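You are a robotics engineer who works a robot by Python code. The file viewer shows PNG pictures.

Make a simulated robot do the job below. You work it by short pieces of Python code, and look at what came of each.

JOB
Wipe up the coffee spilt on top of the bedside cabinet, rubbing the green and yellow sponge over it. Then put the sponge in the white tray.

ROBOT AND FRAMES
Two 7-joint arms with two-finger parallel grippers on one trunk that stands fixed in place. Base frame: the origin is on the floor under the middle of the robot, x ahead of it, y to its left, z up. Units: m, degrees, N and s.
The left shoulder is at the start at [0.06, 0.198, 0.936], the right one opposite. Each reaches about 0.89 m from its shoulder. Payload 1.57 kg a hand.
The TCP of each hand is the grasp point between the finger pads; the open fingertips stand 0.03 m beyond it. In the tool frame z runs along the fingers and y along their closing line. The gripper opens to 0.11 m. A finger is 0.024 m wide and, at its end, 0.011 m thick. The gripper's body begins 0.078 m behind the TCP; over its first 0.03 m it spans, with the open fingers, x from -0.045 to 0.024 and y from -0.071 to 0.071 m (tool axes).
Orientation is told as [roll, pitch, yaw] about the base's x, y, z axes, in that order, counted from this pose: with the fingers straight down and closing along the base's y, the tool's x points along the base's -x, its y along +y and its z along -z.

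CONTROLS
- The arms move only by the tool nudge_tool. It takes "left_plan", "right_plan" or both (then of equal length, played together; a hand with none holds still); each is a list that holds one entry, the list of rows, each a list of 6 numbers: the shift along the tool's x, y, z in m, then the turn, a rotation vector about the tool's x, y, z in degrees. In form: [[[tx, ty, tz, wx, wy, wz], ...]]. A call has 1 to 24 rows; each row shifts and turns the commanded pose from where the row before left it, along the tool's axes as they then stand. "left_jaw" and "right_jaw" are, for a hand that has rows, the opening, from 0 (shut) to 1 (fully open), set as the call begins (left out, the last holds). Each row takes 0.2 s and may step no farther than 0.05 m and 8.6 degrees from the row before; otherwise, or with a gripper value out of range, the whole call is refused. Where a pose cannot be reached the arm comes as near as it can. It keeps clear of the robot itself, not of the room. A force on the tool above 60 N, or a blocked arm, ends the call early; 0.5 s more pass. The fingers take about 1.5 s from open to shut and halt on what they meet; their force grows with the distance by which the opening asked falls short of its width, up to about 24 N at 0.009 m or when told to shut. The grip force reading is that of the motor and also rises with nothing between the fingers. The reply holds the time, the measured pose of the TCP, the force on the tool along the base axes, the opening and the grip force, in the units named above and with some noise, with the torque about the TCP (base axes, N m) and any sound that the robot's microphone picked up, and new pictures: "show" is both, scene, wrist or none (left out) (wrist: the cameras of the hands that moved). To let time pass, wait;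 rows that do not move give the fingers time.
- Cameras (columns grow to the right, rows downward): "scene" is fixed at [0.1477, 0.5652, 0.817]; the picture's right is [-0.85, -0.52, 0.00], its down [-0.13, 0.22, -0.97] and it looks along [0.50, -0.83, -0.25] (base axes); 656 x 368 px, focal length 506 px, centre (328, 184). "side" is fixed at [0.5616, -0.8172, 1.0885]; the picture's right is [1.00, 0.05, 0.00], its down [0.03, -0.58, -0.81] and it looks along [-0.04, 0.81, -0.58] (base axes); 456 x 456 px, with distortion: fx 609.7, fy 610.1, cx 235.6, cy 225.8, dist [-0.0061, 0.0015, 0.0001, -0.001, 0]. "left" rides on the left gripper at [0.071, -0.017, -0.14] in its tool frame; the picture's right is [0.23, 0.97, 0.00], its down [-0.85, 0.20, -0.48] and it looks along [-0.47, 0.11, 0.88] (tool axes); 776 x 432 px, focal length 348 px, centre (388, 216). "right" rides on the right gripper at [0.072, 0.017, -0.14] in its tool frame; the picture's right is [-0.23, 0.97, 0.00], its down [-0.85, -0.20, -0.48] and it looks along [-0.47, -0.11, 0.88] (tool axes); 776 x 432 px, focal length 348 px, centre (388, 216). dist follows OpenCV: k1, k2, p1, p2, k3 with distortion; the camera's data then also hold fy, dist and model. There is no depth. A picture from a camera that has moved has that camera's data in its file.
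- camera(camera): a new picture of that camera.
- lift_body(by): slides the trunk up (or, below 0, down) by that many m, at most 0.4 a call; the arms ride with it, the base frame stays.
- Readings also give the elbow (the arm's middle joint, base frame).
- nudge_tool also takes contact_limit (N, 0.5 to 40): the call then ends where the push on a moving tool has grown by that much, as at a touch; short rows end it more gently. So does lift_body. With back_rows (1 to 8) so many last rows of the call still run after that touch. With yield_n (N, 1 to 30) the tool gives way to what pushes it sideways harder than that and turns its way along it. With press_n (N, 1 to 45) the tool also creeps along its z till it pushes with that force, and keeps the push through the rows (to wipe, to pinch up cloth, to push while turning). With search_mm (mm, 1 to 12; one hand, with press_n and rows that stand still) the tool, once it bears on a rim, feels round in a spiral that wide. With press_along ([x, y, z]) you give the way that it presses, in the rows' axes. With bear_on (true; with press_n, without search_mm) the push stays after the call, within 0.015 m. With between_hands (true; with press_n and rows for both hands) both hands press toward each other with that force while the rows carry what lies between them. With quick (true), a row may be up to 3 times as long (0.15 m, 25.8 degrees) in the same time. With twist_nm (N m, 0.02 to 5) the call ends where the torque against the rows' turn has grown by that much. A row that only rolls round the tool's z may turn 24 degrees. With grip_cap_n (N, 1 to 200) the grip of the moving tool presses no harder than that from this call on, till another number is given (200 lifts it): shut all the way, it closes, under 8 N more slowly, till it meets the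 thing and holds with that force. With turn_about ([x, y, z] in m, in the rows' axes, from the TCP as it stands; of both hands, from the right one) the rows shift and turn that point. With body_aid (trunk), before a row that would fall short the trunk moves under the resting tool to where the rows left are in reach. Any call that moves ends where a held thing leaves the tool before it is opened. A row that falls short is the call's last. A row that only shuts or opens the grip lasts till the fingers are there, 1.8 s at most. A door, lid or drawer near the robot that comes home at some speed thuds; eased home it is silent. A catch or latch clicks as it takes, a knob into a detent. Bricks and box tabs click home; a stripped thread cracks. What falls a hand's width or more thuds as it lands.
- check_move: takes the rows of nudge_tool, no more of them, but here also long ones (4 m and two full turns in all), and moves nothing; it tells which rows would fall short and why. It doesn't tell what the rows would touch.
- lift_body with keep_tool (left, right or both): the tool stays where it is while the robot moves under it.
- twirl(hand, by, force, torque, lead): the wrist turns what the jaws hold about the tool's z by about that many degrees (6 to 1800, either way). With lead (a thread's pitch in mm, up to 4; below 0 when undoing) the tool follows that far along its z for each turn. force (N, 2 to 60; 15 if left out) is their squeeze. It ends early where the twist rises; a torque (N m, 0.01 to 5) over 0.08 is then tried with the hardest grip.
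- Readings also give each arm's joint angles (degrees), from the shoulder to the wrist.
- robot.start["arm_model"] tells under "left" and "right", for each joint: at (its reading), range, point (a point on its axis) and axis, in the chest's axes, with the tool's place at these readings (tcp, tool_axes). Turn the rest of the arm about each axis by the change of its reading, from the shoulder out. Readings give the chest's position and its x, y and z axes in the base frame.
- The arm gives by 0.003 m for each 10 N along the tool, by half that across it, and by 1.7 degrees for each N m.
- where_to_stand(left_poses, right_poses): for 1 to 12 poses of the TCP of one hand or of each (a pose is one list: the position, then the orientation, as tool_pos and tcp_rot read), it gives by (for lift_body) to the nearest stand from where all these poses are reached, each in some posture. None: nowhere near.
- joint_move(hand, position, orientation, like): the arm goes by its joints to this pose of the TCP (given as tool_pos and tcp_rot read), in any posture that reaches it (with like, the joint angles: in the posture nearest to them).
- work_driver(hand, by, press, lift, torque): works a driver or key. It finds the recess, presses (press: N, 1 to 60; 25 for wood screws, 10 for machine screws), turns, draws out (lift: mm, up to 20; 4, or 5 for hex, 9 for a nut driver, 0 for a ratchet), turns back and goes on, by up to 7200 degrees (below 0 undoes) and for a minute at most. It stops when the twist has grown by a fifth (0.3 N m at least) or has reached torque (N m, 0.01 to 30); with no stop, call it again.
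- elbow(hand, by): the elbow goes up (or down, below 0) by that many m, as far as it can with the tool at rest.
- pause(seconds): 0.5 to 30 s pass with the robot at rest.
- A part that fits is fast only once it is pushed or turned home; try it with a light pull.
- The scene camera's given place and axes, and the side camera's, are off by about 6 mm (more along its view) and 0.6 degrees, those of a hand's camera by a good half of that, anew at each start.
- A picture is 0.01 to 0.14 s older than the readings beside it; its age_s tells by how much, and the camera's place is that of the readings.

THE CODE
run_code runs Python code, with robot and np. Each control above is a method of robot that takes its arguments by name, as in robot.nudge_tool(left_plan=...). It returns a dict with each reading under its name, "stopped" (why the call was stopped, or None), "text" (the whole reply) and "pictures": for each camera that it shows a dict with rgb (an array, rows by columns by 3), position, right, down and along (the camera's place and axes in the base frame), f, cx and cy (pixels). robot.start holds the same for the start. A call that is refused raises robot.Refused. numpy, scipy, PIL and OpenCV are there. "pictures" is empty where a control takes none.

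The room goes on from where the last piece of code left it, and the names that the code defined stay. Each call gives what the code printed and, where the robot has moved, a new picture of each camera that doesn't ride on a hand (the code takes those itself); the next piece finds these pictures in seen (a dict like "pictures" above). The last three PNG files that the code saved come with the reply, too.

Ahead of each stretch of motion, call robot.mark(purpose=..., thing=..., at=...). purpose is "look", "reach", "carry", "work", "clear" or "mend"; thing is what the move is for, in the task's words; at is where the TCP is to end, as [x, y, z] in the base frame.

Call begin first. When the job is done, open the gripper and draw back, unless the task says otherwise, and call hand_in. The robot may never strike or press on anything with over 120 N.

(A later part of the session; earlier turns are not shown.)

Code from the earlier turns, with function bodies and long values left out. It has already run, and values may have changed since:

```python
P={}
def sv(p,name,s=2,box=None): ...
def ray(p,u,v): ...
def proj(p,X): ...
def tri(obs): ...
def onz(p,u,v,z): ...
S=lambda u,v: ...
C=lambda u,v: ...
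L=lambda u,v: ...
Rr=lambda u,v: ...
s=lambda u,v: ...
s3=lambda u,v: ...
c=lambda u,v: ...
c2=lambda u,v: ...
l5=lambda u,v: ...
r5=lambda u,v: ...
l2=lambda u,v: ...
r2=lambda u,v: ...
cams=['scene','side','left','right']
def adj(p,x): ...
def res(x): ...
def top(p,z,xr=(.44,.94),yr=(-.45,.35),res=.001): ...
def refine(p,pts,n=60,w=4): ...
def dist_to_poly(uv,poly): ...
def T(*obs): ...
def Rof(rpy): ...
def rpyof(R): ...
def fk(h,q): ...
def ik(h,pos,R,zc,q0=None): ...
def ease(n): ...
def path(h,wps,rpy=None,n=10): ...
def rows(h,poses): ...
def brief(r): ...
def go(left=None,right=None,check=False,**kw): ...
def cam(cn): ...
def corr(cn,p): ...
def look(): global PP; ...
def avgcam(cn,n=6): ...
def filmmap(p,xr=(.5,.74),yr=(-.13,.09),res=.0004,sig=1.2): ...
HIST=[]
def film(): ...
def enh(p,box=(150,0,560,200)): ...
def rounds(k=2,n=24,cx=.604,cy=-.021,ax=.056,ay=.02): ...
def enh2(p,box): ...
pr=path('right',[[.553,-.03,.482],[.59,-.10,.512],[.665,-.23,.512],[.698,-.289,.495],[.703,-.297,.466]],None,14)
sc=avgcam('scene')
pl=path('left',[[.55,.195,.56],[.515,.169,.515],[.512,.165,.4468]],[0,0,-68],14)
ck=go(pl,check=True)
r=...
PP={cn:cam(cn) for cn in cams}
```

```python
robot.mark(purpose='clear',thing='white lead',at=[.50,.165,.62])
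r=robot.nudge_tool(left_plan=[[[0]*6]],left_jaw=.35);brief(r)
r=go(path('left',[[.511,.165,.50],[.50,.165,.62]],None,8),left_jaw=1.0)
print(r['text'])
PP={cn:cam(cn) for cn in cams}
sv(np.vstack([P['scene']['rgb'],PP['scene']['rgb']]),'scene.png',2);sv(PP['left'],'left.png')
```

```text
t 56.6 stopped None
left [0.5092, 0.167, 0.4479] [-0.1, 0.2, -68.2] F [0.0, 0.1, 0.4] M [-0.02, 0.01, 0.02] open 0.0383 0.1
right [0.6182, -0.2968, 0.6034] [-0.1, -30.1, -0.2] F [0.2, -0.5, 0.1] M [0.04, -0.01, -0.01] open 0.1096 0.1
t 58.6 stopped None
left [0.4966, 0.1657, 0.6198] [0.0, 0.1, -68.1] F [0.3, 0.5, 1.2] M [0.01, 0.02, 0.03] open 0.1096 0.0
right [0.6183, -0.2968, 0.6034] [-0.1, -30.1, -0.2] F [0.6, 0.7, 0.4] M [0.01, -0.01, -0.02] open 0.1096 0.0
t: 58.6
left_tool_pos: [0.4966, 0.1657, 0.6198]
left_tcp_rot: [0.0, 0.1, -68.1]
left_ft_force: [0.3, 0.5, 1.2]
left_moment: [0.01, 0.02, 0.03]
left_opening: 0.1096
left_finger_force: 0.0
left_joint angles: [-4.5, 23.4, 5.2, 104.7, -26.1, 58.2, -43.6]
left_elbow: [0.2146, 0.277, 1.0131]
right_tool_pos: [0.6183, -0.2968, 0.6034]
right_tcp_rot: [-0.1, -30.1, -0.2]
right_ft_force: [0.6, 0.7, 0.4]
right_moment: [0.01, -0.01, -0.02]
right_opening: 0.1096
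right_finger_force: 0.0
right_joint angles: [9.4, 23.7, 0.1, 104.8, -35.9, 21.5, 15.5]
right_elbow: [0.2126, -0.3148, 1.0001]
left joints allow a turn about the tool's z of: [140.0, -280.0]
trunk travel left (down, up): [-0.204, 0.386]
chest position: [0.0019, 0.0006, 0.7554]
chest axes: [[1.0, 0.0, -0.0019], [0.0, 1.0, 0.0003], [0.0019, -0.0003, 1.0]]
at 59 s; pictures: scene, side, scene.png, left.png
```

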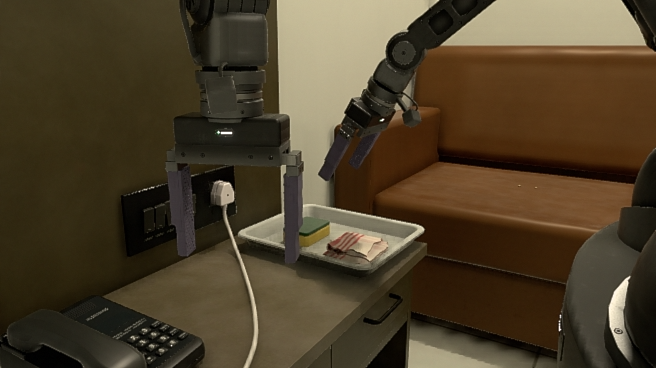

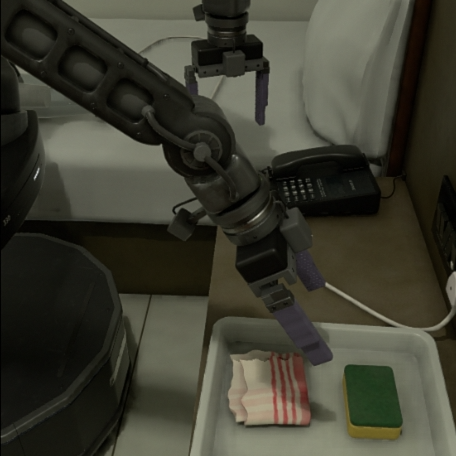

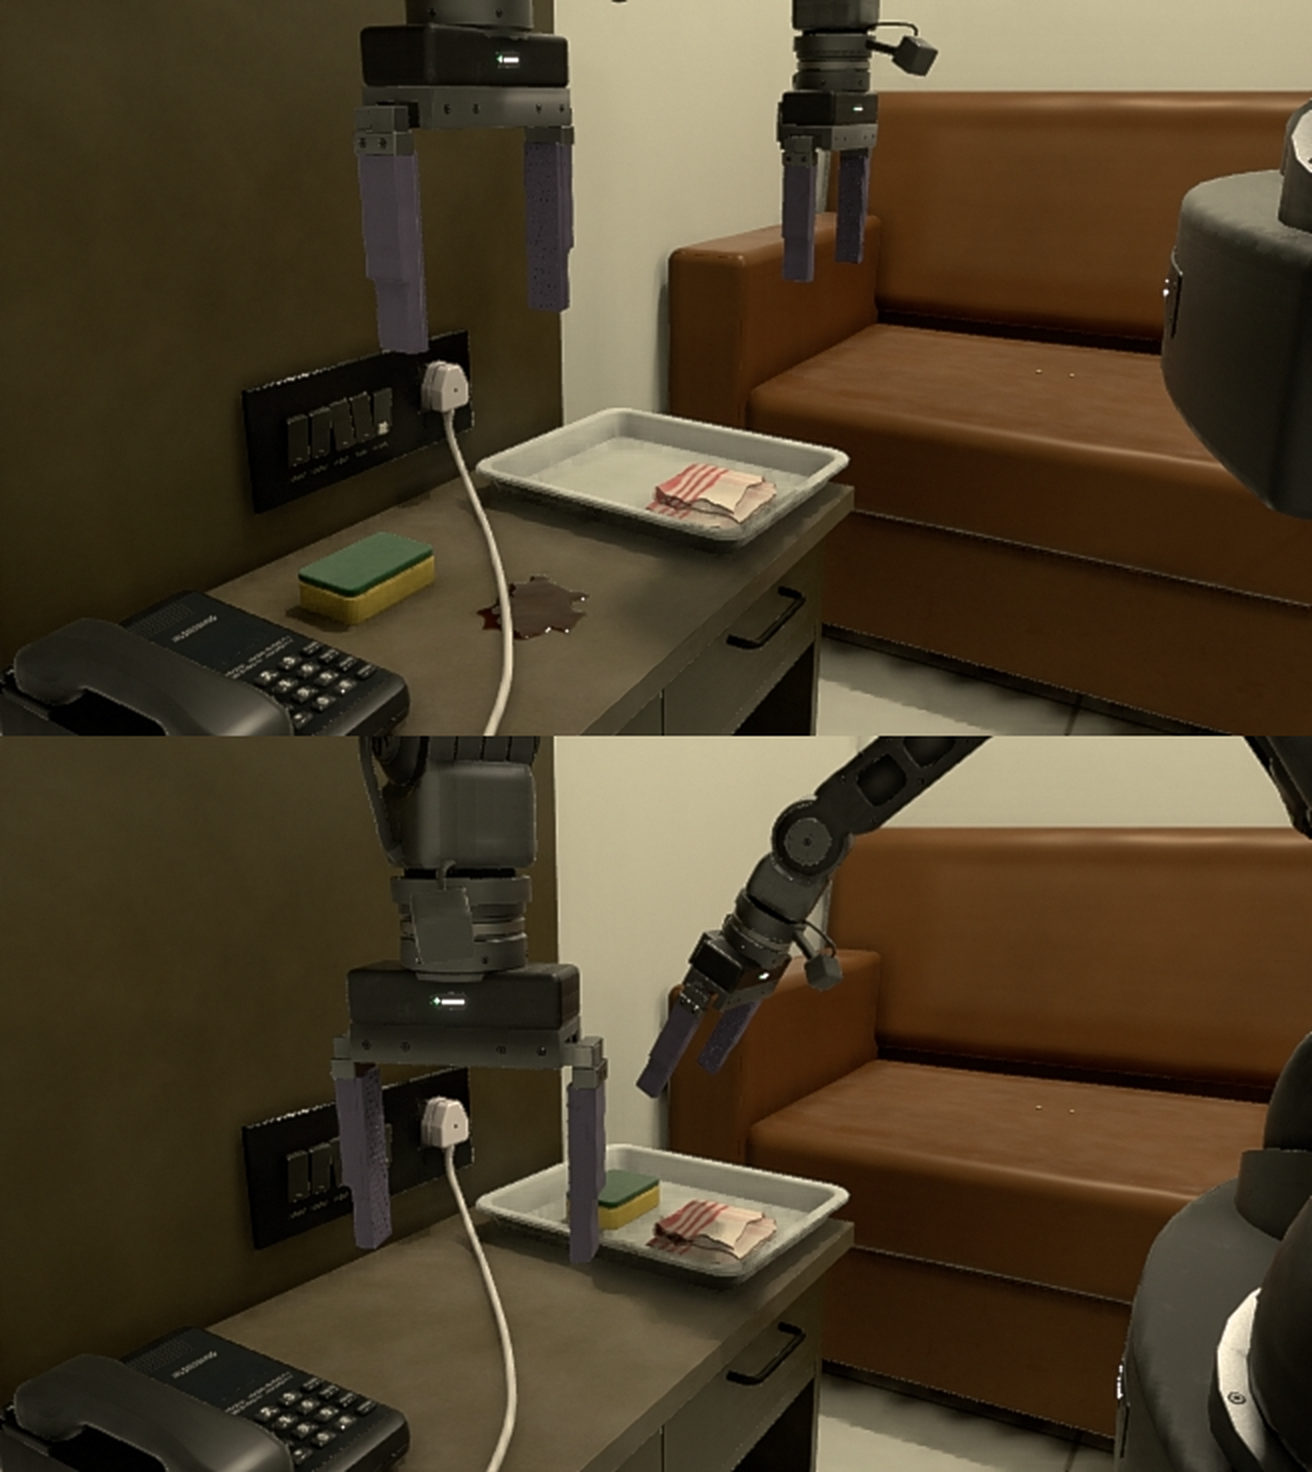

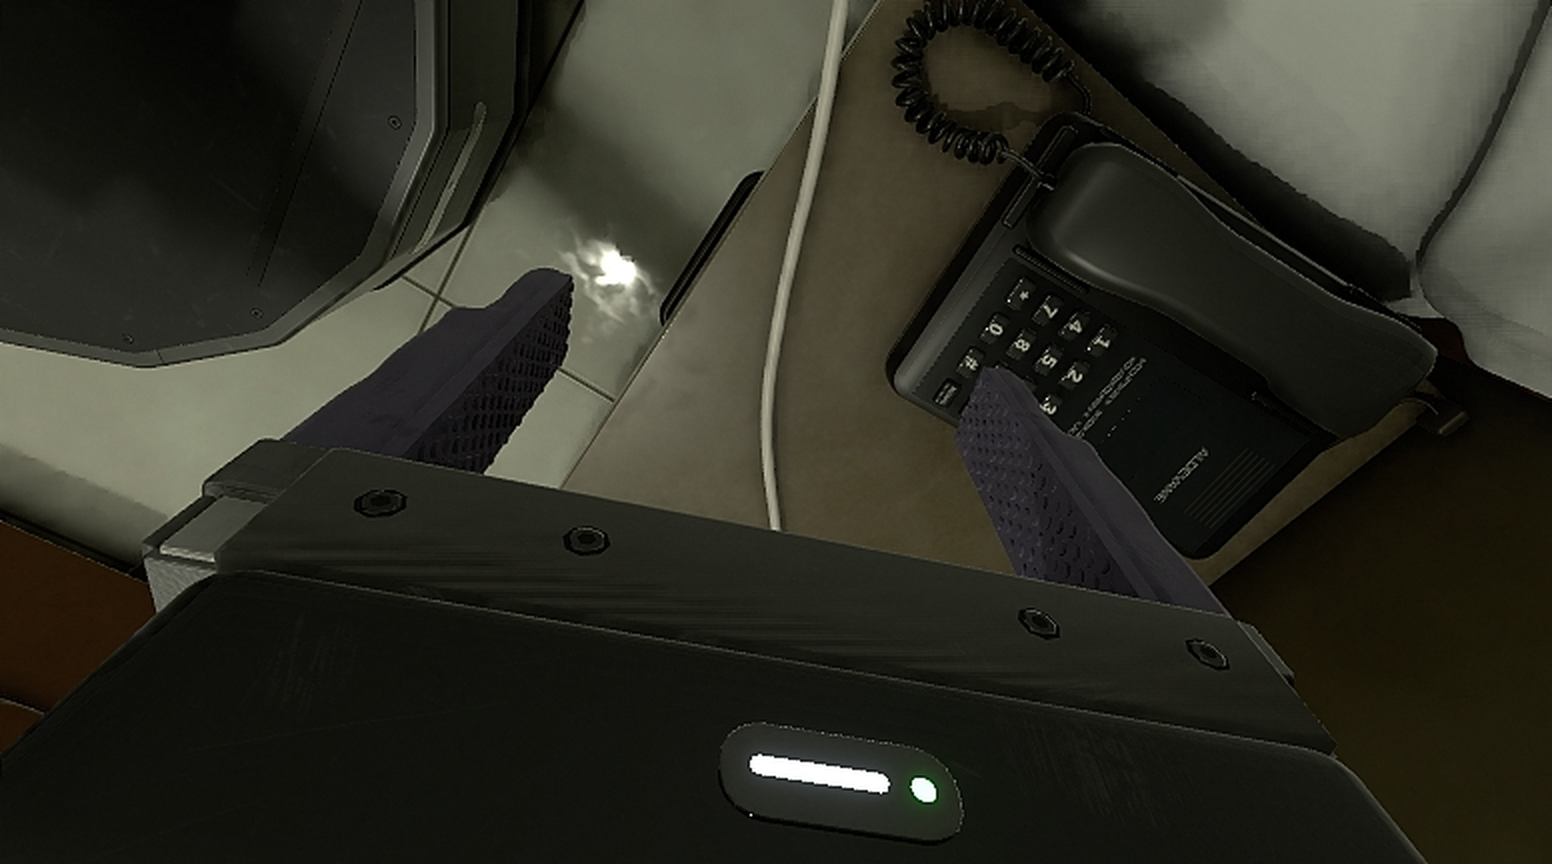

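Request:
hand_in()

```text
Handed in.
```

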